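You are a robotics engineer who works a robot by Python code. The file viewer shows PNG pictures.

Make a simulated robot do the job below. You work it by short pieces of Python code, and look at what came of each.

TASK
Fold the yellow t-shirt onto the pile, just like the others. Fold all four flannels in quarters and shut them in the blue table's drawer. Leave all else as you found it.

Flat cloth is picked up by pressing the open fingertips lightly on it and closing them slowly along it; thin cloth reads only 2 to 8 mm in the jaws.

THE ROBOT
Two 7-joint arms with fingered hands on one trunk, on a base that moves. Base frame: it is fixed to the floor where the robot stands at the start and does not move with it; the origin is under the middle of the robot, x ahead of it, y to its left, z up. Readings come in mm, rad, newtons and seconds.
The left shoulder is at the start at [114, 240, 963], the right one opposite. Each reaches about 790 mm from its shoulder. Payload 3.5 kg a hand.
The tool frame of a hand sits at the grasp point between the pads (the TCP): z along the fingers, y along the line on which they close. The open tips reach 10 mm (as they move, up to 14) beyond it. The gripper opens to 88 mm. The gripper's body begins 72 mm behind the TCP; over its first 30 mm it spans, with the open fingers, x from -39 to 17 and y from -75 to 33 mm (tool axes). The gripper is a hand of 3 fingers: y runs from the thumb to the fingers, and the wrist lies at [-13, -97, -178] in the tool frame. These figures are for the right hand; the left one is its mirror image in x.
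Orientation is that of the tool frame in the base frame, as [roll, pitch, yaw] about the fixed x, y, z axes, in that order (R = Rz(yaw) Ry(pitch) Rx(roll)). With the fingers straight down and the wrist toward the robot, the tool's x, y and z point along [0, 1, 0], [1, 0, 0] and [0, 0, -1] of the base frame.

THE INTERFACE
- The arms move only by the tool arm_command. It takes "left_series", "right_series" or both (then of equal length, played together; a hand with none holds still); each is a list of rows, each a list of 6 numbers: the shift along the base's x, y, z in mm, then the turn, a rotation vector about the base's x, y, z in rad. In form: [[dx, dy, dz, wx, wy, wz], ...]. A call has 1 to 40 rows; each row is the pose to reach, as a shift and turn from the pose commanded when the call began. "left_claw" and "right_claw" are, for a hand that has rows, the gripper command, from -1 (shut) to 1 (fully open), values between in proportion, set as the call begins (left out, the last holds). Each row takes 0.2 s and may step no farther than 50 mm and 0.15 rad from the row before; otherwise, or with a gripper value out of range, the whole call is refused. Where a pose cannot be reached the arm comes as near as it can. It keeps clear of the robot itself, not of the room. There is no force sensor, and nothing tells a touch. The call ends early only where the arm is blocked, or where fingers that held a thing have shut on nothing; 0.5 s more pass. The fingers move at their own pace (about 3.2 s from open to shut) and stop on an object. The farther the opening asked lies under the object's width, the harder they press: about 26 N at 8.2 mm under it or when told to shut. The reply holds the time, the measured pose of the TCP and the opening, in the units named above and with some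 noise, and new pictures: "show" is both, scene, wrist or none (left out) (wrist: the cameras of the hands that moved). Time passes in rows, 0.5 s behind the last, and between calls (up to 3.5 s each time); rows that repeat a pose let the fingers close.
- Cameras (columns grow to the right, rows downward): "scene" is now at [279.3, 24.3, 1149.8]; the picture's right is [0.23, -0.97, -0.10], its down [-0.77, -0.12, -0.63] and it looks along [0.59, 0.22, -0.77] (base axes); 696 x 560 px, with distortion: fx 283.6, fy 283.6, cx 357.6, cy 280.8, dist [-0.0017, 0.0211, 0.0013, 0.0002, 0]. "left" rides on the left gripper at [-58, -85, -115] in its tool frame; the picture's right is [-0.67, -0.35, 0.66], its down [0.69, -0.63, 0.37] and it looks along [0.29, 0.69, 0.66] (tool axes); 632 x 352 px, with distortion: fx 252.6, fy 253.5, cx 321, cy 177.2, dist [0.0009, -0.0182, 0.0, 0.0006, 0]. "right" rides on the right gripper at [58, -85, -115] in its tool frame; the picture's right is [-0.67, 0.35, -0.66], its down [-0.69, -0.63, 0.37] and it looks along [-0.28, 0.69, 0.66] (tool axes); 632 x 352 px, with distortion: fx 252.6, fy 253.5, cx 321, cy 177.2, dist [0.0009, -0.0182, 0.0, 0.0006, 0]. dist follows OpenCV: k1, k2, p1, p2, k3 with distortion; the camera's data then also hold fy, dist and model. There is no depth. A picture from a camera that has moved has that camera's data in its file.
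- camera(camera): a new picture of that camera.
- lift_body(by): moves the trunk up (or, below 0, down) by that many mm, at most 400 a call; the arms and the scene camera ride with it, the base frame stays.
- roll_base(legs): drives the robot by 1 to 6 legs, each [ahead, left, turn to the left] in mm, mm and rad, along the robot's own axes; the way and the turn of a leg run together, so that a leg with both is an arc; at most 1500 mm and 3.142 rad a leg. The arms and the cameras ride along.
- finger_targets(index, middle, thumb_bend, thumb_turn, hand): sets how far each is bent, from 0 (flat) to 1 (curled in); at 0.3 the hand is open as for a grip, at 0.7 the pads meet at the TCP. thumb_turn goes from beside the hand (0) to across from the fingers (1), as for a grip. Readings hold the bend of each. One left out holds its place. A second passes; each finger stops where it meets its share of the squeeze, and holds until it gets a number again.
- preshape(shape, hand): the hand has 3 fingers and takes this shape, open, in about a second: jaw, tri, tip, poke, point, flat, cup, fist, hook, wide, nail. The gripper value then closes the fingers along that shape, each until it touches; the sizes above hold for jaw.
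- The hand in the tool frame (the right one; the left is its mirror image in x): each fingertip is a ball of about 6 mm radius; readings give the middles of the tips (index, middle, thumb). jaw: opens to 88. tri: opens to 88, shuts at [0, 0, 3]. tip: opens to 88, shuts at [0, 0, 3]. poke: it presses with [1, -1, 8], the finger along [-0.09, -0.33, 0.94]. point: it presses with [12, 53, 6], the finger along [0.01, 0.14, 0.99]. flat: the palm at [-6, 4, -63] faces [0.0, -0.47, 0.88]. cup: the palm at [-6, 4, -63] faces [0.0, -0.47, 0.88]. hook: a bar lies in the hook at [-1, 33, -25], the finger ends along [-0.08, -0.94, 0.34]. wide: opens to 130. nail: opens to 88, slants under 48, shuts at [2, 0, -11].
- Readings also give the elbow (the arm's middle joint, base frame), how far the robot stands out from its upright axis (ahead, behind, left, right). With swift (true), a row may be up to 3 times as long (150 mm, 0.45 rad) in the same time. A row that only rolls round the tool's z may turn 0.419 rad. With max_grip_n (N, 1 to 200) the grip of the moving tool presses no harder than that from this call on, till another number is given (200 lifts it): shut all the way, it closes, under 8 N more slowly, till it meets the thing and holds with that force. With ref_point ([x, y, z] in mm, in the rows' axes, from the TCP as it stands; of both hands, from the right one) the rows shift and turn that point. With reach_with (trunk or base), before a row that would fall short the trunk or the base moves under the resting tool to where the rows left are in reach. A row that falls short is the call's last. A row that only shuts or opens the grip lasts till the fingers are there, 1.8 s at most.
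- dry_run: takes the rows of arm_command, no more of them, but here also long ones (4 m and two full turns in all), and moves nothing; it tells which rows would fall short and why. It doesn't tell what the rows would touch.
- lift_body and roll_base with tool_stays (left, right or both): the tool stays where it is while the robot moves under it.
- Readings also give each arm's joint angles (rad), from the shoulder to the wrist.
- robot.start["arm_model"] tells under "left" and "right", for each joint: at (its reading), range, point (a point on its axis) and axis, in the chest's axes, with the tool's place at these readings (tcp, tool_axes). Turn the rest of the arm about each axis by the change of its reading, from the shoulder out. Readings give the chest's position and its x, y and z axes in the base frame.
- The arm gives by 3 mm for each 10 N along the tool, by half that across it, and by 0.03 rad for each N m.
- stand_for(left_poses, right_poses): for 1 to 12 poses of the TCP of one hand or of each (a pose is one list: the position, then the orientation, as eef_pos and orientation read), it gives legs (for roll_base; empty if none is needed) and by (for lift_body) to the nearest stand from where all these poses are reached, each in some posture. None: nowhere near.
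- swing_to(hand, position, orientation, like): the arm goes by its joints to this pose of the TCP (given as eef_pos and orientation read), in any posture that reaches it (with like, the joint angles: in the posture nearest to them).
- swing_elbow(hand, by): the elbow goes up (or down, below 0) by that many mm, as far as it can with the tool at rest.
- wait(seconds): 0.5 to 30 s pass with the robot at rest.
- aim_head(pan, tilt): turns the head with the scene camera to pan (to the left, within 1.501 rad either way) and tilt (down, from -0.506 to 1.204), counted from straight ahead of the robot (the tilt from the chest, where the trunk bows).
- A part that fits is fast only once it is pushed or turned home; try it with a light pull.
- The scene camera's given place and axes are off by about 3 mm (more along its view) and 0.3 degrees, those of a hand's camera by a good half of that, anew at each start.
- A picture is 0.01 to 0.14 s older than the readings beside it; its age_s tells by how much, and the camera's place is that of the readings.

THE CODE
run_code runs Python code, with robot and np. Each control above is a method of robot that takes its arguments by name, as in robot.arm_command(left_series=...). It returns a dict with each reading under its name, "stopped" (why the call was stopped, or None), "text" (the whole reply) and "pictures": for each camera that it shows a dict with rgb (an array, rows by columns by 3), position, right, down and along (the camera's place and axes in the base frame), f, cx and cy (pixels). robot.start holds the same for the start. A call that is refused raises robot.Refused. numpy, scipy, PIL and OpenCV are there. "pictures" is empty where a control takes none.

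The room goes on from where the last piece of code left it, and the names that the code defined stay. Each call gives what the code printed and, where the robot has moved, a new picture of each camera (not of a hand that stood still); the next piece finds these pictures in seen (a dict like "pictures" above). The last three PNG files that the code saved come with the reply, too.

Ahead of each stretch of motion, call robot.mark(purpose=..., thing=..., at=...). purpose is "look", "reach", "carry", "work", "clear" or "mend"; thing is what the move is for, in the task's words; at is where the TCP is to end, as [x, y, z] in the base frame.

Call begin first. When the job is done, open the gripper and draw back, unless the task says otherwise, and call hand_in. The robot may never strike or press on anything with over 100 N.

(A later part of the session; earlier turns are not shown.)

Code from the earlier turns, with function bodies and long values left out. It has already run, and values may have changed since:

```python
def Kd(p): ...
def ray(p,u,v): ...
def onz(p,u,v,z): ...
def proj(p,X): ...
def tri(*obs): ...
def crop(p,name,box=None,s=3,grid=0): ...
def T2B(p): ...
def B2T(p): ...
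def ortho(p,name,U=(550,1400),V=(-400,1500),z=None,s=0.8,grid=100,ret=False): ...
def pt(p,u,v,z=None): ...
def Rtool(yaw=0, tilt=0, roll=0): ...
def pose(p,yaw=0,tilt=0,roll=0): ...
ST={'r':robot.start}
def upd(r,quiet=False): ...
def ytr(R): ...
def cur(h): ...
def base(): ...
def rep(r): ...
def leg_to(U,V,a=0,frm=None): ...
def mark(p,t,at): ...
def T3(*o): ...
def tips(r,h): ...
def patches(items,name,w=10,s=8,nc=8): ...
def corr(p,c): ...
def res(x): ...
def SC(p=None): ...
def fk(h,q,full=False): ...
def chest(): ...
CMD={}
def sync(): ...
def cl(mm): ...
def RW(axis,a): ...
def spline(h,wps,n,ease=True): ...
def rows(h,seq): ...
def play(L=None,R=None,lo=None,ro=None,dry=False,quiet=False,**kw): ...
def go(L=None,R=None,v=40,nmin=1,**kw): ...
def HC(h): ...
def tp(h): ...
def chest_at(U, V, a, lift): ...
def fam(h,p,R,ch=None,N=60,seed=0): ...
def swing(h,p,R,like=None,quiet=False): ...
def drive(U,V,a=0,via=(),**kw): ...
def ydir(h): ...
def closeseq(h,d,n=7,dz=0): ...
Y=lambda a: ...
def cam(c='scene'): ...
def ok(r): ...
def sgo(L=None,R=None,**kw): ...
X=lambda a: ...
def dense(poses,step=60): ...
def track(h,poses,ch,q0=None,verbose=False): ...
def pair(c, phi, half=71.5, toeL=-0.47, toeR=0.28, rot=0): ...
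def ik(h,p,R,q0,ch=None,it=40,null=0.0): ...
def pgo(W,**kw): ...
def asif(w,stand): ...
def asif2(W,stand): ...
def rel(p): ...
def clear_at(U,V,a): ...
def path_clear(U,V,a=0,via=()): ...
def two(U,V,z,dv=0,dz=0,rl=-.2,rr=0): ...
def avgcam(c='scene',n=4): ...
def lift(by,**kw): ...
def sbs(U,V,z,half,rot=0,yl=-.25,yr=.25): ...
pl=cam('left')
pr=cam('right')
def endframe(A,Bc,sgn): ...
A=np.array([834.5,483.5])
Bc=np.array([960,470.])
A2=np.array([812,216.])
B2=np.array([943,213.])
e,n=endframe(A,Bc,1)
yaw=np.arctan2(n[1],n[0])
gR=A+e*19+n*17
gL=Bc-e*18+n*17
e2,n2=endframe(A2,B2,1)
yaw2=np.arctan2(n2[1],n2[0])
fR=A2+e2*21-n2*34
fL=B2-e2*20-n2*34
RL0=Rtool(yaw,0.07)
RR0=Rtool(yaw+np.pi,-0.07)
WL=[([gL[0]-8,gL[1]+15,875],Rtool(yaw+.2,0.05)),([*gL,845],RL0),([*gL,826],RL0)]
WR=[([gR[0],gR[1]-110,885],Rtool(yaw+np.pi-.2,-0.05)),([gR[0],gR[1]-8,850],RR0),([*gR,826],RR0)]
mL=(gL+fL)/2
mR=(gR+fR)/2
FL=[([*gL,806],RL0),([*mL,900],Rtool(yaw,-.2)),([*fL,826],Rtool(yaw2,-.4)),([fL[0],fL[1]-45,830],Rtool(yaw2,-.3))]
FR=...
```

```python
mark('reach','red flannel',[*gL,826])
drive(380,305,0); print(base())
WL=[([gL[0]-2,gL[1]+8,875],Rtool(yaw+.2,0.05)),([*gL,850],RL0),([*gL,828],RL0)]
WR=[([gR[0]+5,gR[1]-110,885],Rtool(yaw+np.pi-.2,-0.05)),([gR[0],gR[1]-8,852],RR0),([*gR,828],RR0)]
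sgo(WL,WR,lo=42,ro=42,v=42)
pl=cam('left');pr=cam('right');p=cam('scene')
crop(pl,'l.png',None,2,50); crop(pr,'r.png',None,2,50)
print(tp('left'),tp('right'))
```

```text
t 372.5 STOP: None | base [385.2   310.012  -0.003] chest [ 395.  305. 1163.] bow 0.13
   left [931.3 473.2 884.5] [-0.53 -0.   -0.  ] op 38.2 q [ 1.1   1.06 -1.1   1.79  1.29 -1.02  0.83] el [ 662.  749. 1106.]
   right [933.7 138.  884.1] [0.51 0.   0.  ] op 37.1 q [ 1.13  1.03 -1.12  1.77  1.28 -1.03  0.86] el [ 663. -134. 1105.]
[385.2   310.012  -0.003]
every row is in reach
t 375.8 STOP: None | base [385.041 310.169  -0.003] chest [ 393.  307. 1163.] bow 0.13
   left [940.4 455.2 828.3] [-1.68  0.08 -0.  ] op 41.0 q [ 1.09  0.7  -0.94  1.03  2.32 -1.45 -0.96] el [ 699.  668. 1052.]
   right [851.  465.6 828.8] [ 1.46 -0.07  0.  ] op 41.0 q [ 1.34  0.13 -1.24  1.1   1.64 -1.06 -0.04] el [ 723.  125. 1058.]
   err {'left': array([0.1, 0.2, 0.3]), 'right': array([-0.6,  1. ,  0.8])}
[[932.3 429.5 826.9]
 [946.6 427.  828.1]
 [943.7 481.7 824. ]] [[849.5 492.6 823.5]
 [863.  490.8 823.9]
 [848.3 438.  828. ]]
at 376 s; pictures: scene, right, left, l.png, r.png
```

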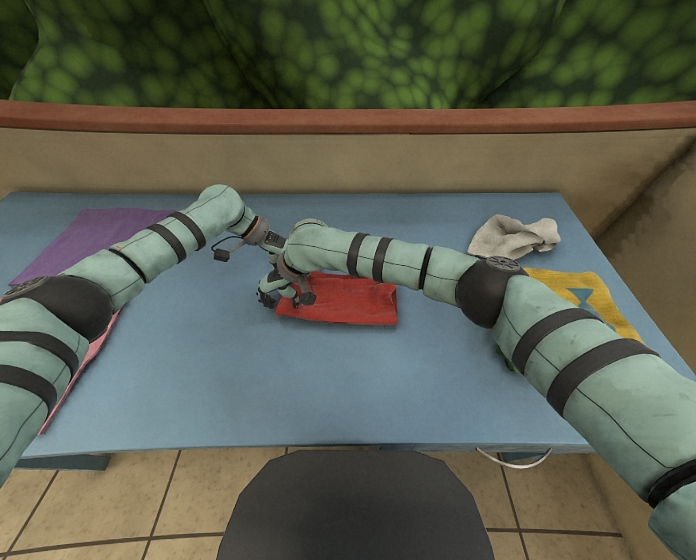

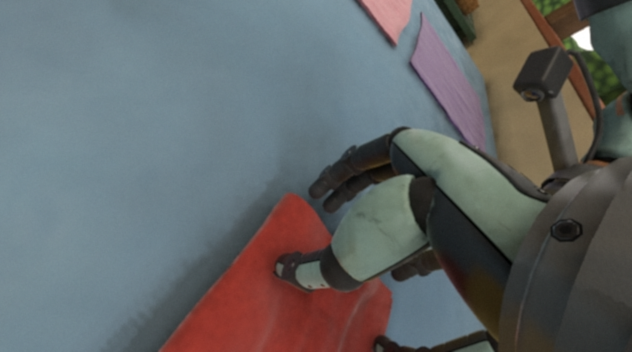

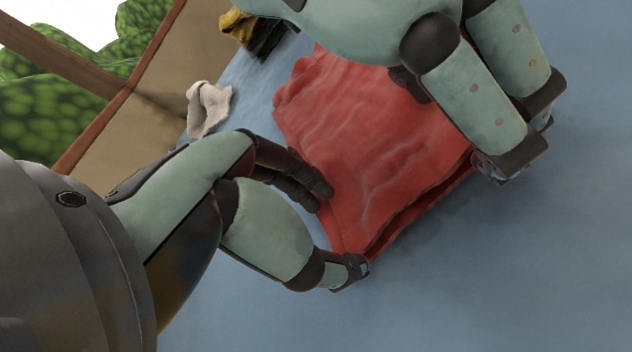

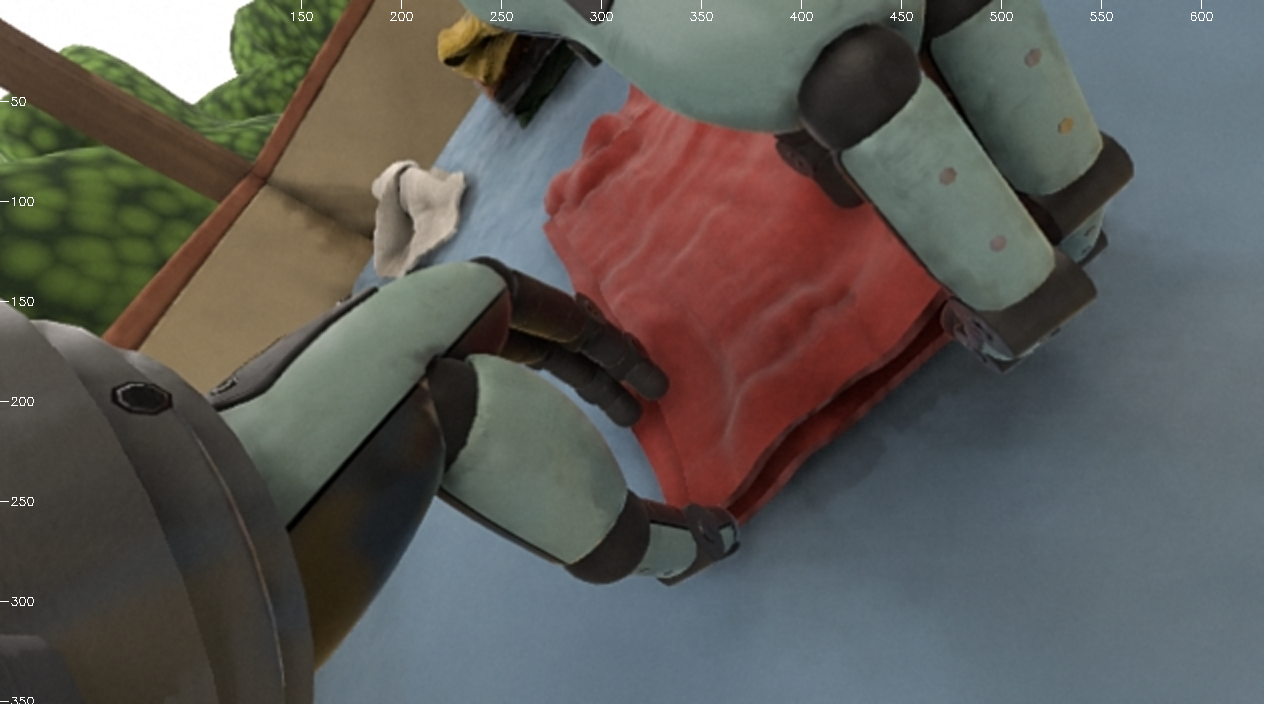

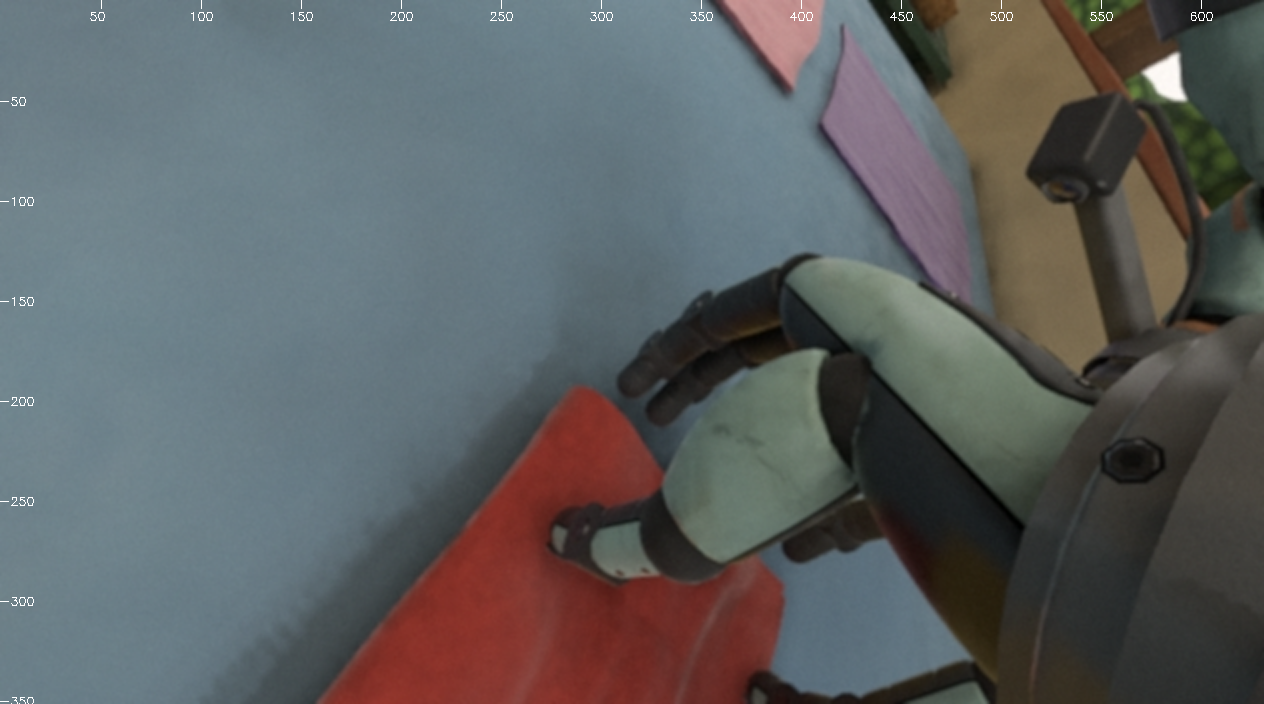

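```python
for uv in [(331,205),(337,228),(341,247),(363,250),(380,228),(405,204),(440,177),(470,148)]: print(uv,pt(pl,*uv,806).round(1),pt(pl,*uv,811).round(1))
for uv in [(320,215),(333,245),(374,258),(405,225),(450,187)]: print('b',uv,pt(pl,*uv,802).round(1))
for uv in [(288,193),(310,207),(328,235),(390,292)]: print('r',uv,pt(pr,*uv,803).round(1),pt(pr,*uv,810).round(1))
```

```text
(331, 205) [942.3 419.1 806. ] [940.5 424.2 811. ]
(337, 228) [948.1 439.  806. ] [946.  443.4 811. ]
(341, 247) [952.9 452.8 806. ] [950.6 456.7 811. ]
(363, 250) [941.1 466.5 806. ] [939.2 469.8 811. ]
(380, 228) [923.9 464.3 806. ] [922.7 467.8 811. ]
(405, 204) [902.9 465.3 806. ] [902.5 468.6 811. ]
(440, 177) [878.5 469.4 806. ] [879.1 472.6 811. ]
(470, 148) [856.9 470.2 806. ] [858.3 473.4 811. ]
b (320, 215) [956.4 413.2 802. ]
b (333, 245) [959.3 443.5 802. ]
b (374, 258) [939.5 473.2 802. ]
b (405, 225) [912.  472.4 802. ]
b (450, 187) [879.3 475.7 802. ]
r (288, 193) [839.9 491.9 803. ] [837.3 487.3 810. ]
r (310, 207) [860.5 494.1 803. ] [856.9 489.5 810. ]
r (328, 235) [883.9 484.4 803. ] [879.2 480.2 810. ]
r (390, 292) [962.4 476.9 803. ] [953.9 473.  810. ]
at 376 s; pictures: none, as the robot has not moved
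```

```python
gL=np.array([929,458.]);gR=np.array([853,468.])
mark('reach','red flannel',[*gL,809.5])
go([([*gL,822],RL0),([*gL,809.5],RL0)],[([*gR,822],RR0),([*gR,809.5],RR0)],v=9,quiet=True)
print(tp('left'),tp('right'))
play(closeseq('left',16,9),closeseq('right',-16,9),lo=0,ro=0,max_grip_n=12)
crop(cam('left'),'l0.png',None,2,50)
mark('work','red flannel',[*fL,826])
pL=CMD['left'][0];pR=CMD['right'][0]
go([(pL+[0,-2,10],RL0),(pL+[-2,-18,45],Rtool(yaw,-.03))],[(pR+[0,-2,10],RR0),(pR+[-2,-18,45],Rtool(yaw+np.pi,.03))],v=15)
pl=cam('left');pr=cam('right')
crop(pl,'l.png',None,2,50); crop(pr,'r.png',None,2,50)
```

```text
[[920.5 431.9 811.6]
 [935.  431.2 812.1]
 [932.2 484.  808.1]] [[850.6 496.  806.9]
 [864.1 494.2 807.2]
 [849.4 442.  812.2]]
t 379.2 STOP: None | base [385.041 310.169  -0.003] chest [ 391.  306. 1163.] bow 0.13
   left [927.2 440.4 814.6] [-1.68  0.08 -0.  ] op 0.0 q [ 1.05  0.69 -0.94  1.08  2.27 -1.4  -0.96] el [ 694.  667. 1041.]
   right [850.4 453.2 813.5] [ 1.46 -0.07 -0.  ] op 0.0 q [ 1.3   0.14 -1.24  1.1   1.63 -1.04 -0.08] el [ 720.  118. 1048.]
   err {'left': array([-0.1, -1.7,  5.1]), 'right': array([-0.9,  1.2,  4. ])}
t 380.6 STOP: None | base [385.041 310.169  -0.003] chest [ 394.  307. 1162.] bow 0.13
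   left [925.3 425.  855.1] [-1.68 -0.02  0.01] op 0.0 q [ 1.17  0.75 -1.04  1.25  2.21 -1.37 -0.75] el [ 706.  673. 1074.]
   right [848.3 434.4 855.5] [ 1.46  0.03 -0.  ] op 0.0 q [ 1.29  0.3  -1.19  1.35  1.62 -1.03 -0.01] el [ 727.   70. 1055.]
   err {'left': array([0. , 0.9, 0.6]), 'right': array([-0.9,  0.4,  1. ])}
at 381 s; pictures: scene, right, left, l0.png, l.png, r.png
```

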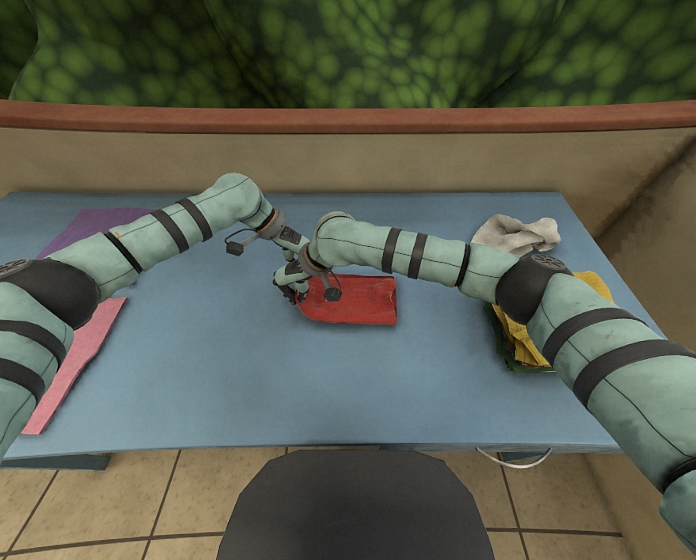

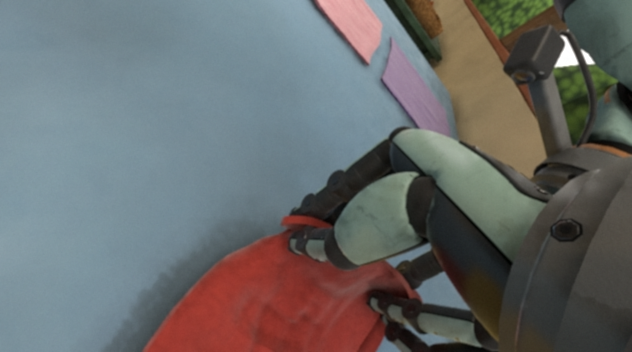

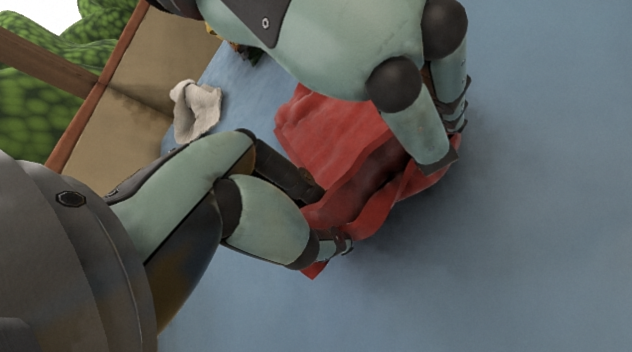

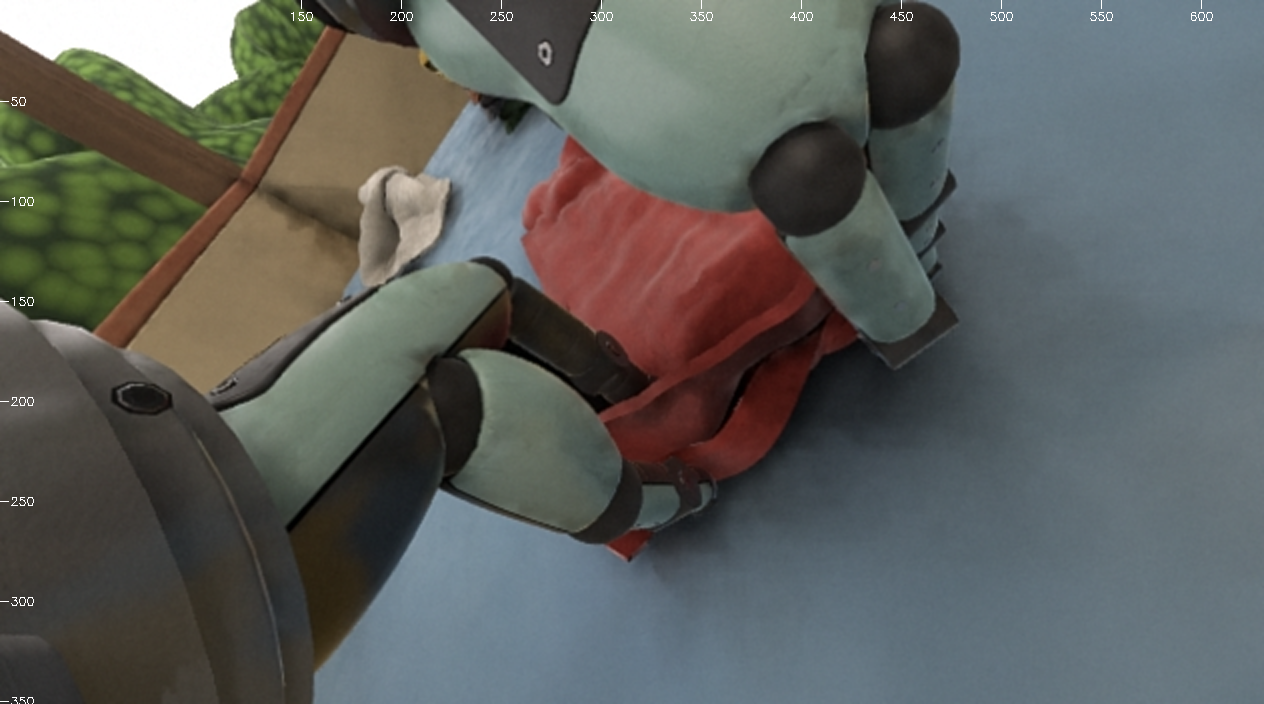

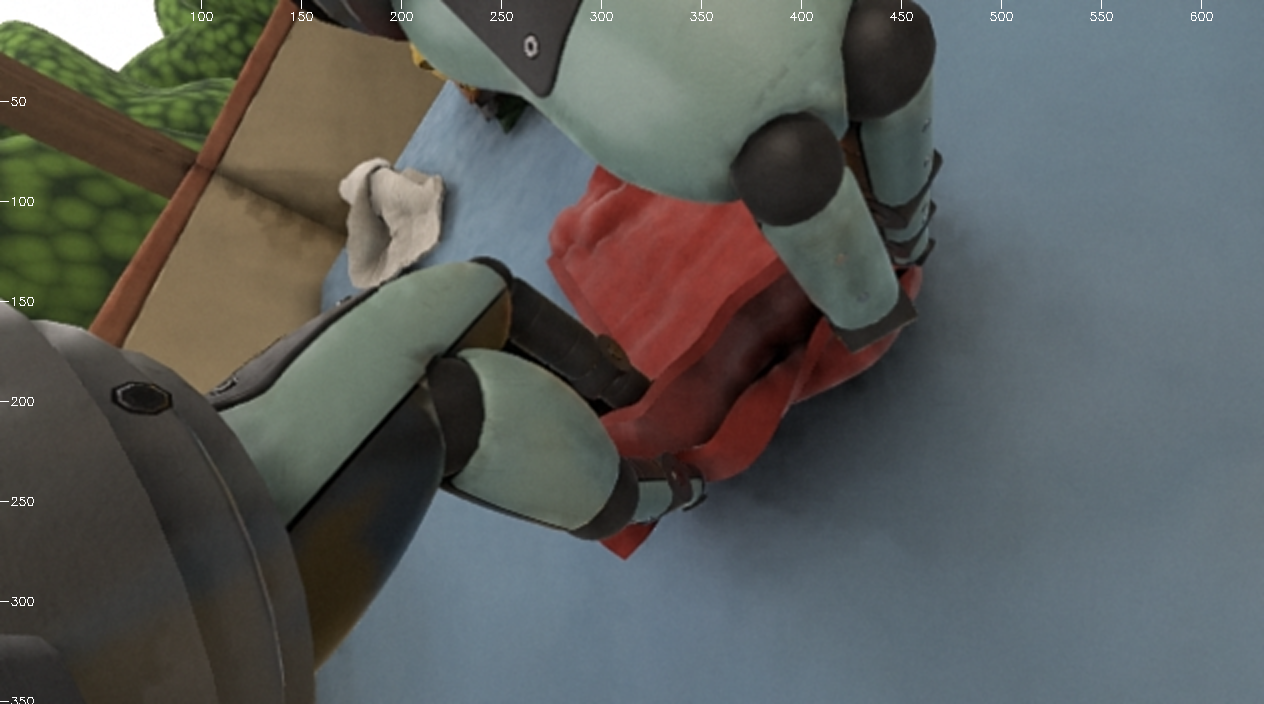

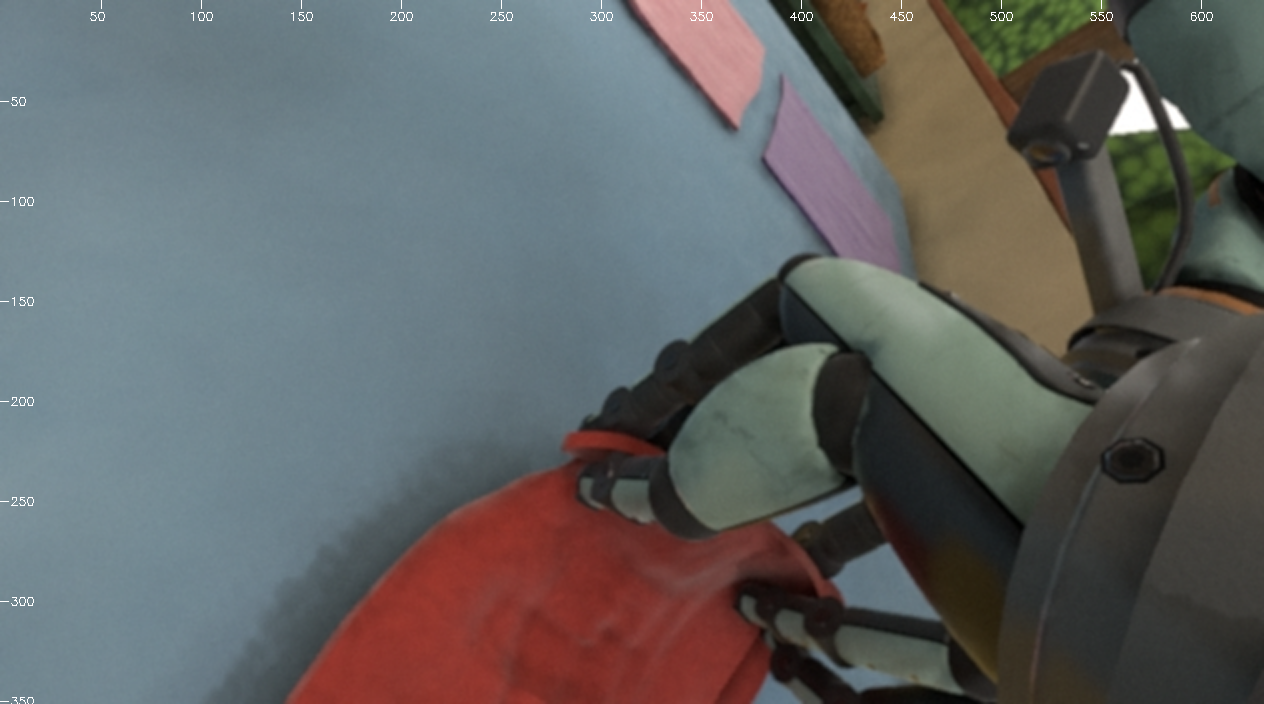

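```python
p=cam('scene'); ortho(p,'o0.png',U=(760,1010),V=(160,540),z=807,s=3,grid=50)
fL=np.array([909,249.]);fR=np.array([831,251.])
pL=CMD['left'][0];pR=CMD['right'][0]
def ar(p0,f,fr,z): return [*(p0[:2]+(f-p0[:2])*fr),z]
WL=[];WR=[]
for fr,z,t in[(.2,884,.12),(.45,897,.22),(.7,884,.32),(.93,850,.4)]:
    y=yaw+(yaw2-yaw)*fr
    WL.append((ar(pL,fL,fr,z),Rtool(y,-t)));WR.append((ar(pR,fR,fr,z),Rtool(y+np.pi,t)))
sgo(WL,WR,v=24)
pl=cam('left');pr=cam('right');p=cam('scene')
crop(pl,'l.png',None,2,50); ortho(p,'o.png',U=(760,1010),V=(160,540),z=807,s=3,grid=50)
```

```text
every row is in reach
t 383.8 STOP: None | base [385.041 310.169  -0.003] chest [ 393.  305. 1163.] bow 0.13
   left [909.7 261.4 850.6] [-1.6 -0.4  0. ] op 0.0 q [ 1.48  0.26 -1.31  0.97  1.95 -1.43 -0.22] el [ 744.  505. 1105.]
   right [832.1 262.8 850.7] [ 1.54  0.4  -0.  ] op 0.0 q [ 0.79  0.76 -0.85  1.67  2.07 -0.95 -0.77] el [634. -98. 998.]
   err {'left': array([-0.5,  0.2,  0.6]), 'right': array([-0.2, -1. ,  0.7])}
at 384 s; pictures: scene, right, left, o0.png, l.png, o.png
```

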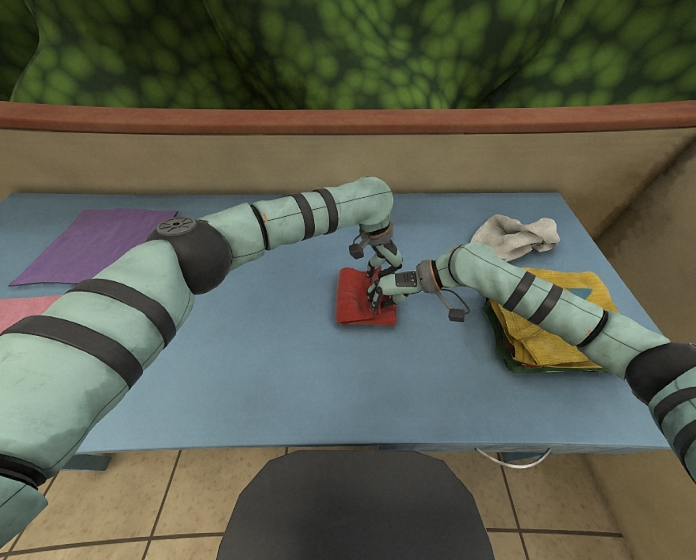

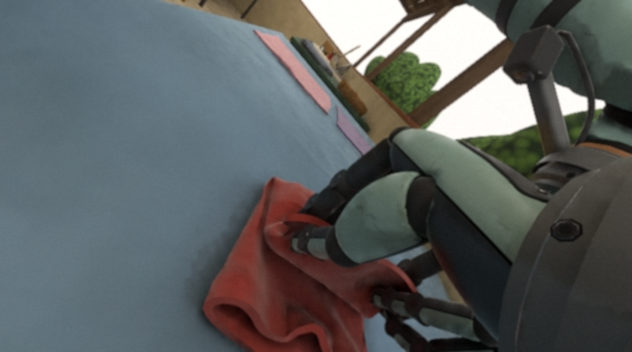

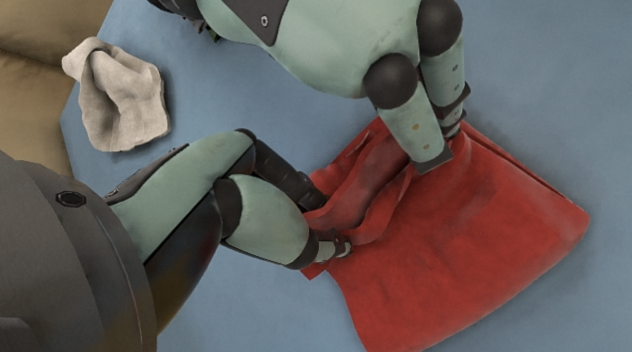

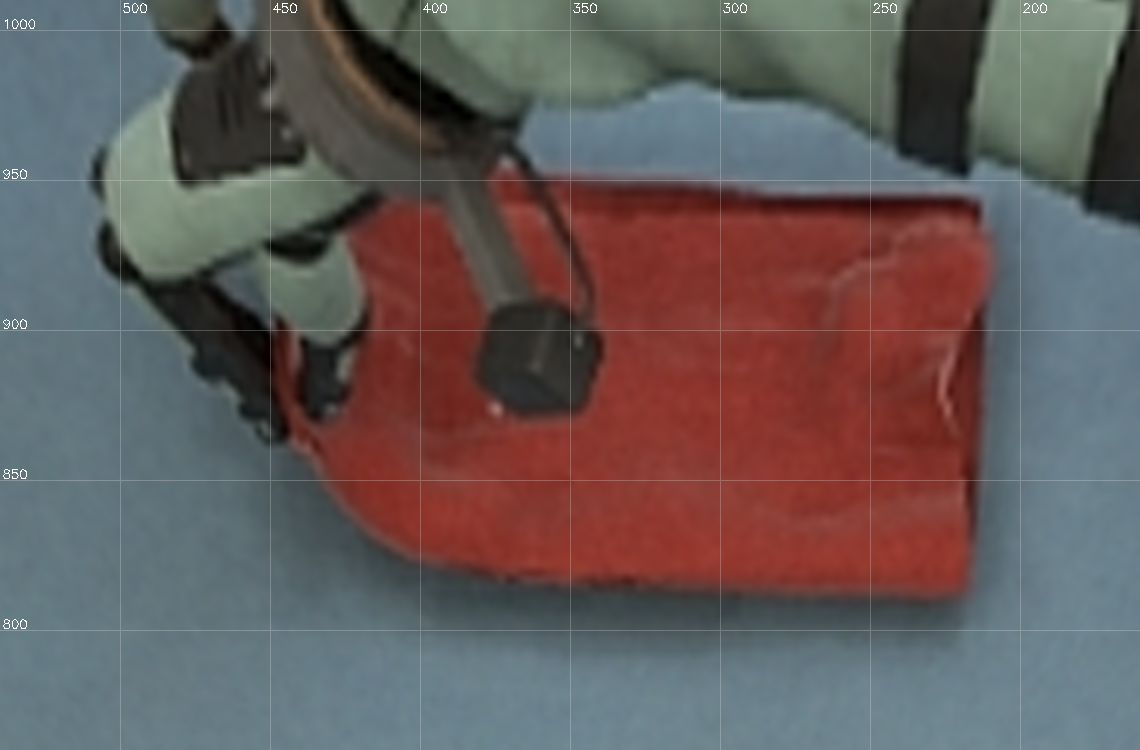

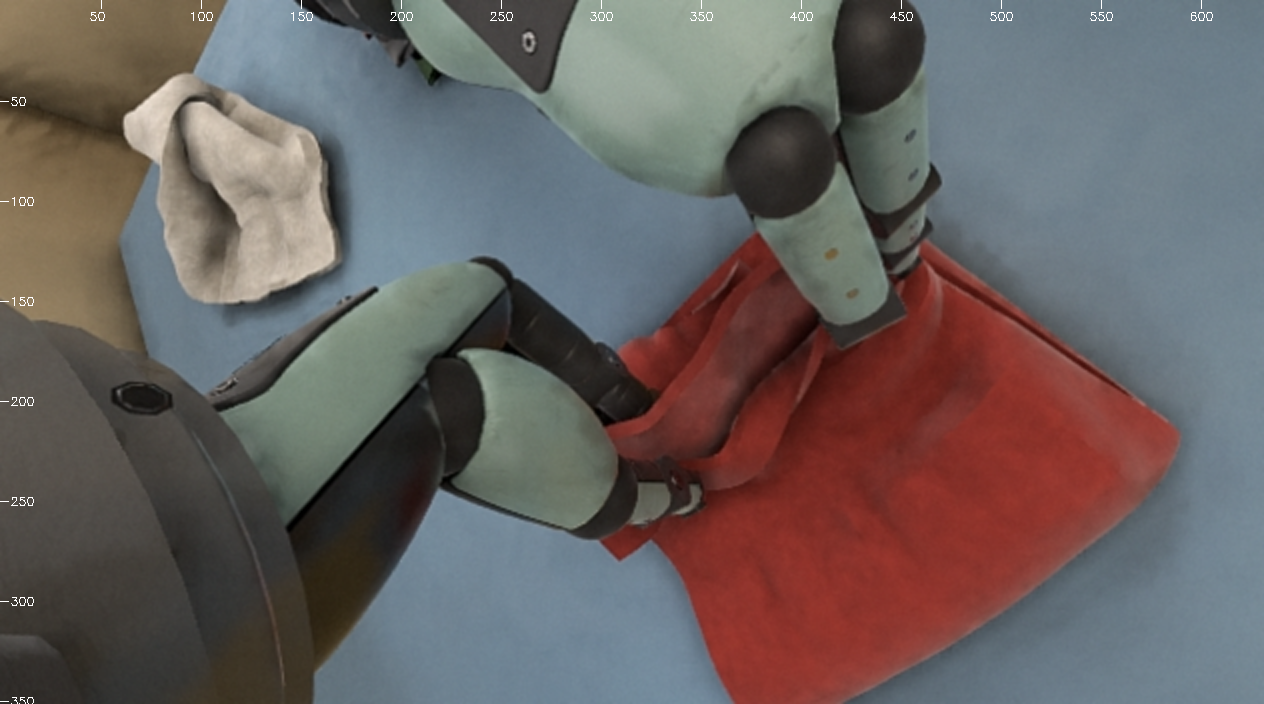

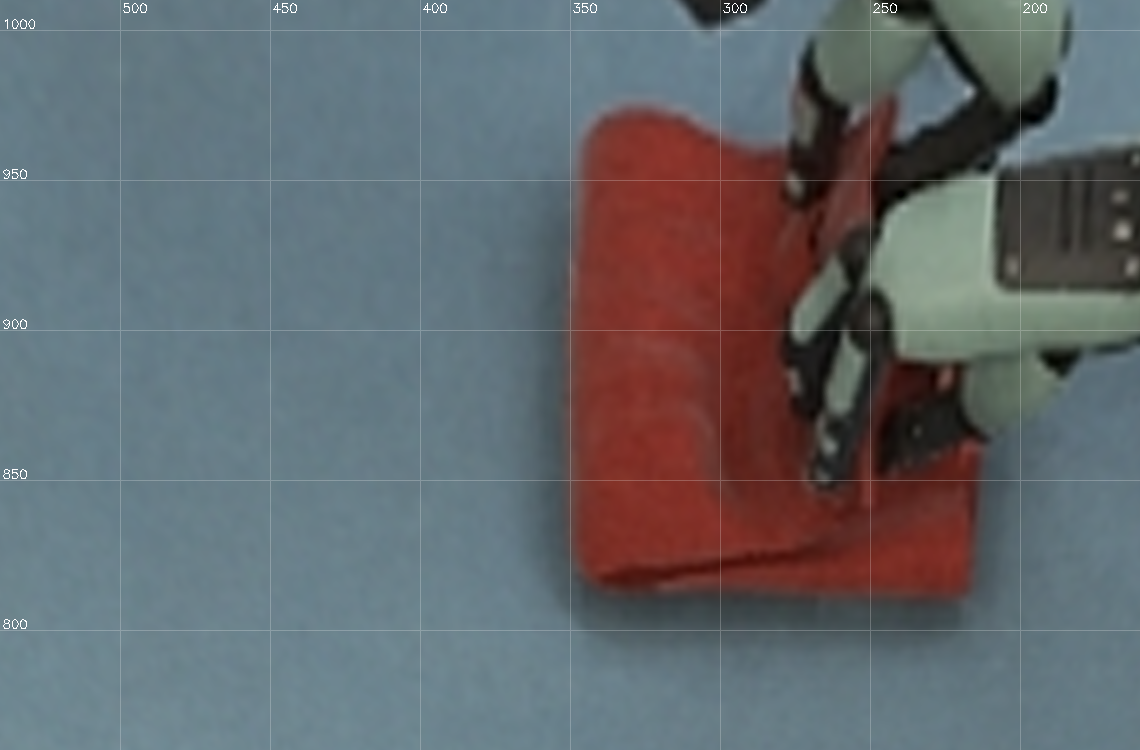

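```python
def two(dv,z,t): return (np.array([fL[0],fL[1]+dv,z]),Rtool(yaw2,-t)),(np.array([fR[0],fR[1]+dv,z]),Rtool(yaw2+np.pi,t))
pgo([two(-3,834,.35)],v=12,quiet=True)
mark('clear','red flannel',[fL[0],fL[1]-60,870])
W=[two(-3-2.2*i,834+.3*i,.35-.045*i) for i in range(1,6)]+[two(-24,835,.08),two(-36,835,.04),two(-48,838,0),two(-56,852,0),two(-58,872,0)]
assert ok(play([w[0] for w in W],[w[1] for w in W],dry=True))
play([w[0] for w in W],[w[1] for w in W],lo=26,ro=26,max_grip_n=15)
pl=cam('left');pr=cam('right');p=cam('scene')
crop(pl,'l.png',None,2,50);crop(pr,'r.png',None,2,50); ortho(p,'o.png',U=(760,1010),V=(160,540),z=812,s=3,grid=50)
```

```text
every row is in reach
every row is in reach
t 387.8 STOP: None | base [385.041 310.169  -0.003] chest [ 393.  305. 1162.] bow 0.13
   left [908.7 191.3 872.6] [-1.59  0.01 -0.  ] op 26.3 q [ 1.38  0.24 -1.13  0.98  1.98 -1.17 -0.44] el [ 738.  510. 1080.]
   right [831.  193.9 872.7] [ 1.55  0.   -0.  ] op 25.2 q [ 1.03  0.96 -1.02  1.81  1.96 -1.16 -0.36] el [ 658. -127. 1075.]
   err {'left': array([-0.3,  0.3,  0.6]), 'right': array([-0. ,  0.9,  0.7])}
at 388 s; pictures: scene, right, left, l.png, r.png, o.png
```

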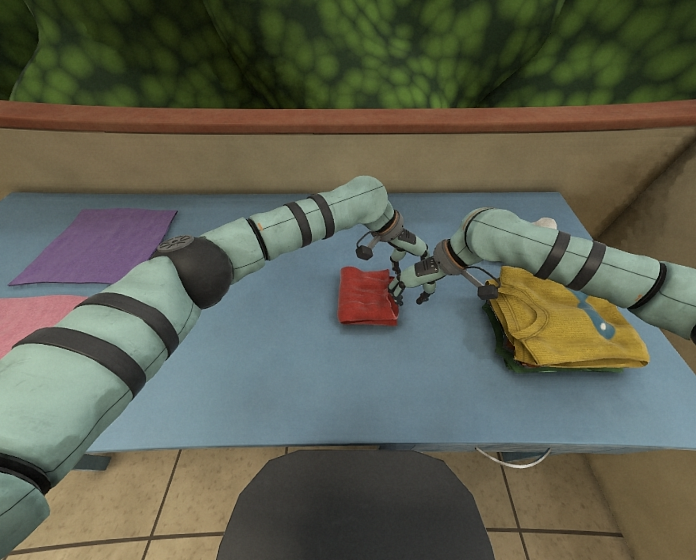

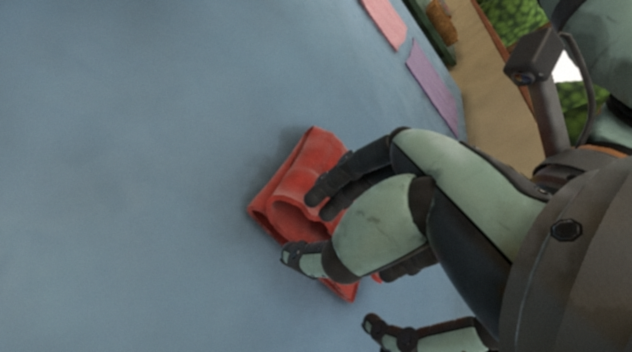

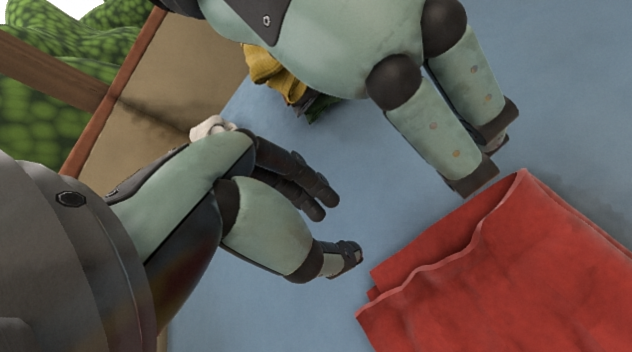

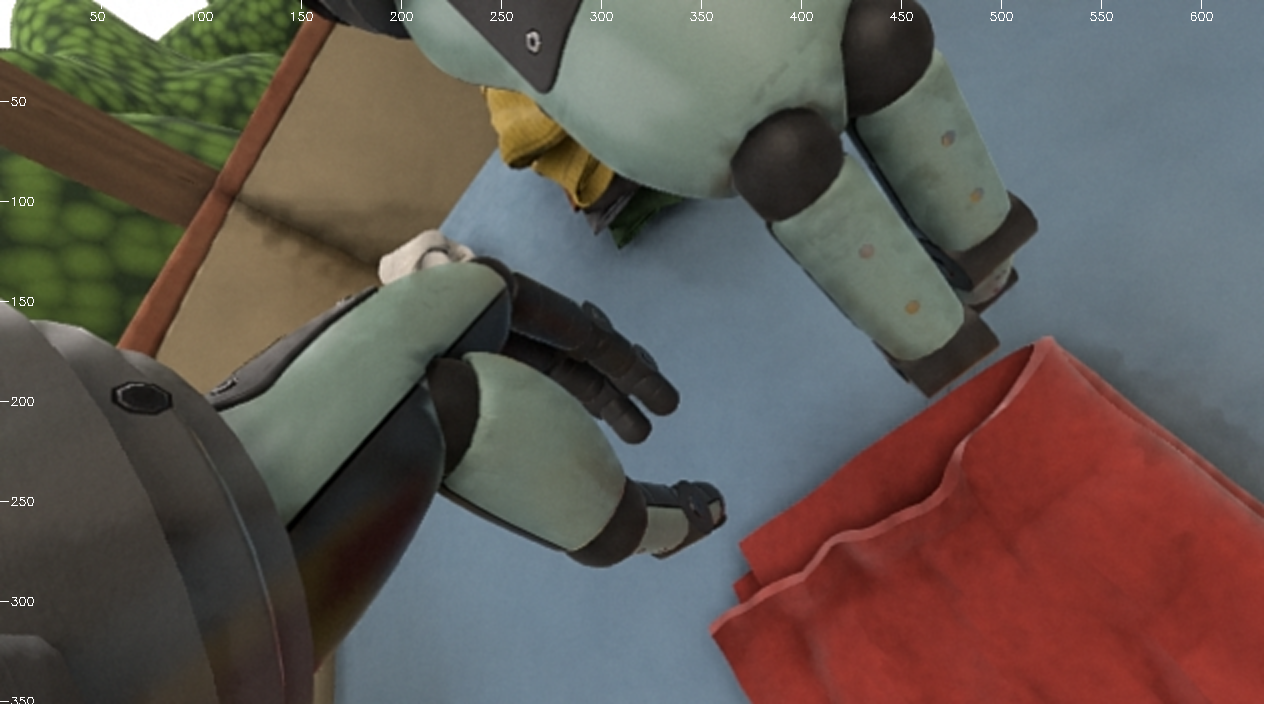

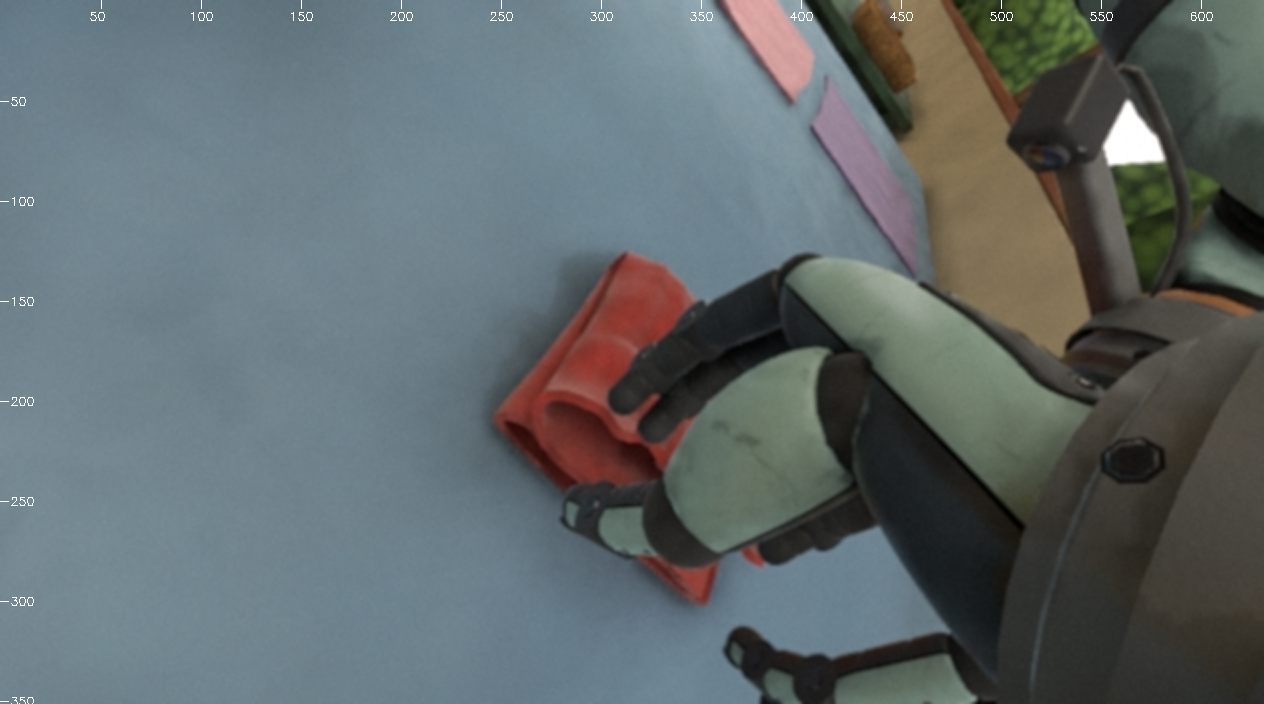

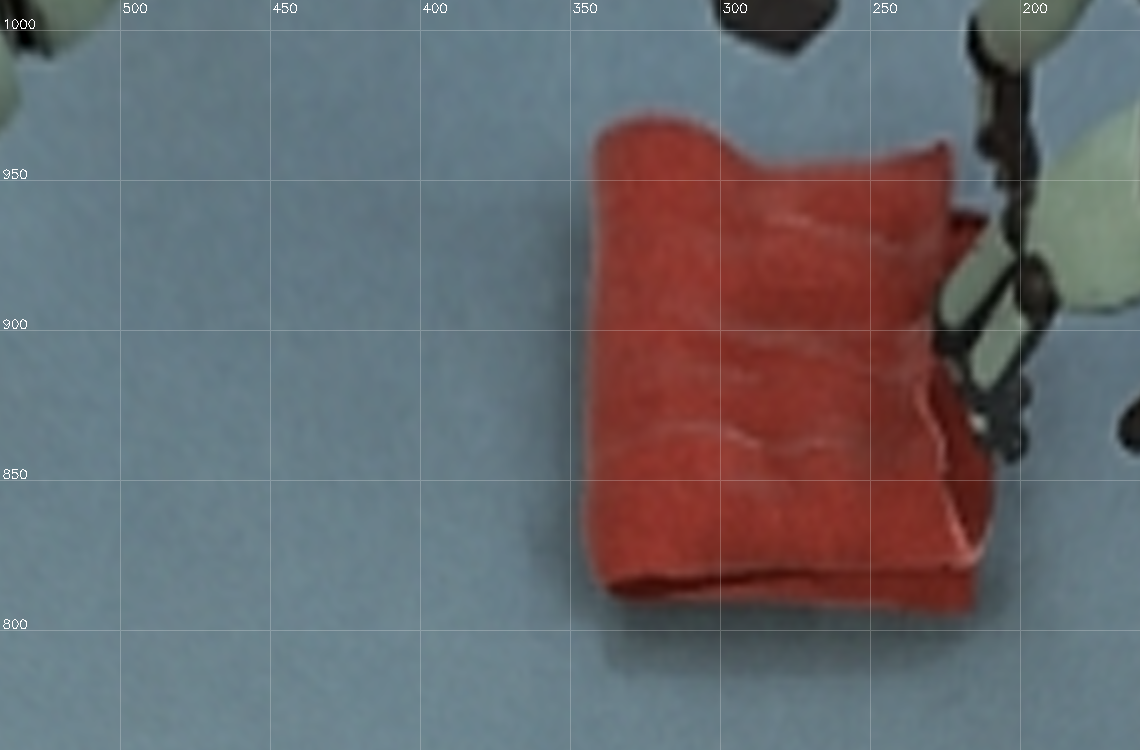

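```python
gC=np.array([1040,-20.])
for st in [(360,60,0),(360,20,0),(360,-20,0),(360,-50,0),(345,60,-.2),(345,100,-.3)]:
    print(st,round(path_clear(*st).min()))
    go([asif(([*gC,935],Rtool(-.6,.05)),st),asif(([*gC,806],Rtool(-.6)),st)],[([385+480,310-230,990],Rtool(.6))],dry=True)
```

```text
(360, 60, 0) 8
left hand would fall short: row 10, 11, 12, 13 (row 10: the arm is stretched; short by 5.0 mm and 0.0 rad; the last pose is in reach with the trunk moved by -150.0 mm; with reach_with the robot looks for a place from which the rows are in reach)
(360, 20, 0) 5
left hand would fall short: row 12, 13 (row 12: the arm is stretched; short by 30.0 mm and 0.017 rad; the last pose is in reach with the trunk moved by -100.0 mm; with reach_with the robot looks for a place from which the rows are in reach)
(360, -20, 0) 2
left hand would fall short: row 13 (row 13: the arm is stretched; short by 10.0 mm and 0.0 rad; the last pose is in reach with the trunk moved by -100.0 mm; with reach_with the robot looks for a place from which the rows are in reach)
(360, -50, 0) 1
every row is in reach
(345, 60, -0.2) 16
every row is in reach
(345, 100, -0.3) 14
every row is in reach
at 388 s; pictures: scene
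```

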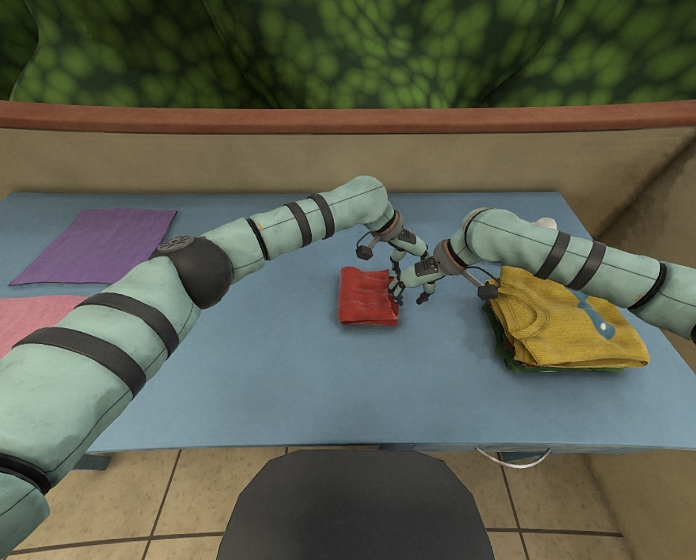

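```python
for st in [(350,310,-.65),(350,260,-.55),(350,220,-.5),(350,180,-.45),(350,150,-.4)]:
    print(st,path_clear(*st).round()[::3])
    go([asif(([*gC,935],Rtool(-.75,.05)),st),asif(([*gC,806],Rtool(-.75)),st)],[([385+480,310-230,990],Rtool(.6))],dry=True)
```

```text
(350, 310, -0.65) [15. 14. 14. 15. 15. 15. 16. 17. 19. 22.]
left hand would fall short: row 15, 16, 17 (row 15: the arm is stretched; short by 34.0 mm and 0.017 rad; the last pose is in reach with the trunk moved by -150.0 mm; with reach_with the robot looks for a place from which the rows are in reach)
(350, 260, -0.55) [15. 13. 13. 13. 14. 15. 15. 17. 19. 22.]
left hand would fall short: row 15, 16 (row 15: the arm is stretched; short by 39.0 mm and 0.017 rad; the last pose is in reach with the trunk moved by -100.0 mm; with reach_with the robot looks for a place from which the rows are in reach)
(350, 220, -0.5) [15. 13. 12. 12. 13. 14. 15. 17. 19. 23.]
left hand would fall short: row 16 (row 16: the arm is stretched; short by 19.0 mm and 0.0 rad; the last pose is in reach with the trunk moved by -100.0 mm; with reach_with the robot looks for a place from which the rows are in reach)
(350, 180, -0.45) [15. 13. 11. 11. 12. 14. 16. 17. 20. 24.]
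every row is in reach
(350, 150, -0.4) [15. 13. 12. 11. 12. 14. 17. 19. 22. 26.]
every row is in reach
at 388 s; pictures: scene
```

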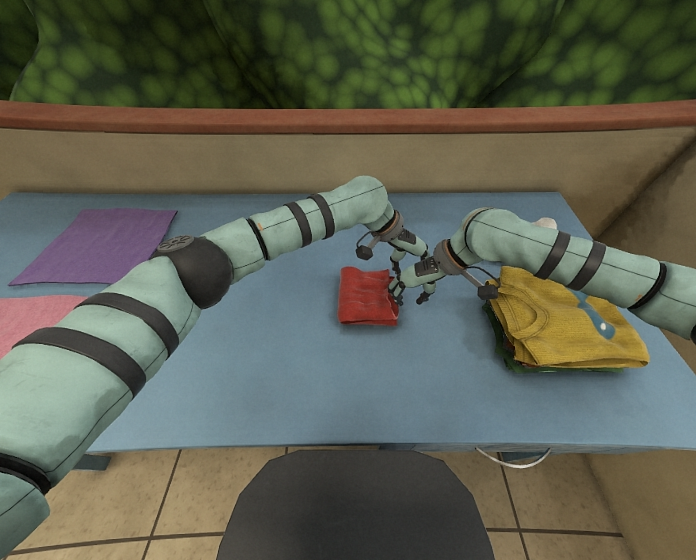

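```python
st=(345,140,-.42); print(path_clear(*st).round()[::3])
mark('reach','grey flannel',[*gC,809])
wl=asif(([gC[0]-10,gC[1]+12,925],Rtool(-.75,.05)),st); print(wl[0])
sgo([([940,250,915],Rtool(-1.3)),wl],[([832,160,935],Rtool(1.3)),([385+470,310-230,990],Rtool(.6))],lo=40,v=45)
drive(*st)
pl=avgcam('left');pr=avgcam('right');p=avgcam('scene')
crop(pl,'l.png',None,2,50);ortho(p,'o.png',U=(940,1240),V=(-290,70),z=810,s=3,grid=50);ortho(pr,'o2.png',U=(940,1240),V=(-290,70),z=810,s=3,grid=50)
```

```text
[15. 13. 12. 12. 13. 15. 18. 21. 25. 31.]
[1071.285  452.29   925.   ]
every row is in reach
t 390.5 STOP: None | base [385.041 310.169  -0.003] chest [ 392.  305. 1164.] bow 0.13
   left [1070.9  453.2  925.6] [-0.33  0.05 -0.  ] op 38.5 q [ 1.43  0.76 -1.29  1.13  1.47 -0.92  0.71] el [ 731.  652. 1142.]
   right [855.   80.7 990.8] [ 0.6  0.  -0. ] op 25.2 q [ 1.14  1.44 -0.97  2.13  1.62 -1.07  0.73] el [ 587. -199. 1185.]
   err {'left': array([-0.4,  0.9,  0.6]), 'right': array([-0. ,  0.7,  0.8])}
t 392.6 STOP: None | base [340.232 131.985  -0.42 ] chest [ 350.  128. 1164.] bow 0.13
   left [1030.6  -10.2  925.6] [-0.75  0.05  0.  ] op 38.5 q [ 1.43  0.75 -1.29  1.12  1.47 -0.92  0.71] el [ 800.  309. 1141.]
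   right [ 682.6 -263.6  990.1] [0.19 0.   0.  ] op 25.2 q [ 1.14  1.44 -0.97  2.13  1.62 -1.07  0.73] el [ 326. -410. 1185.]
at 393 s; pictures: scene, right, left, l.png, o.png, o2.png
```

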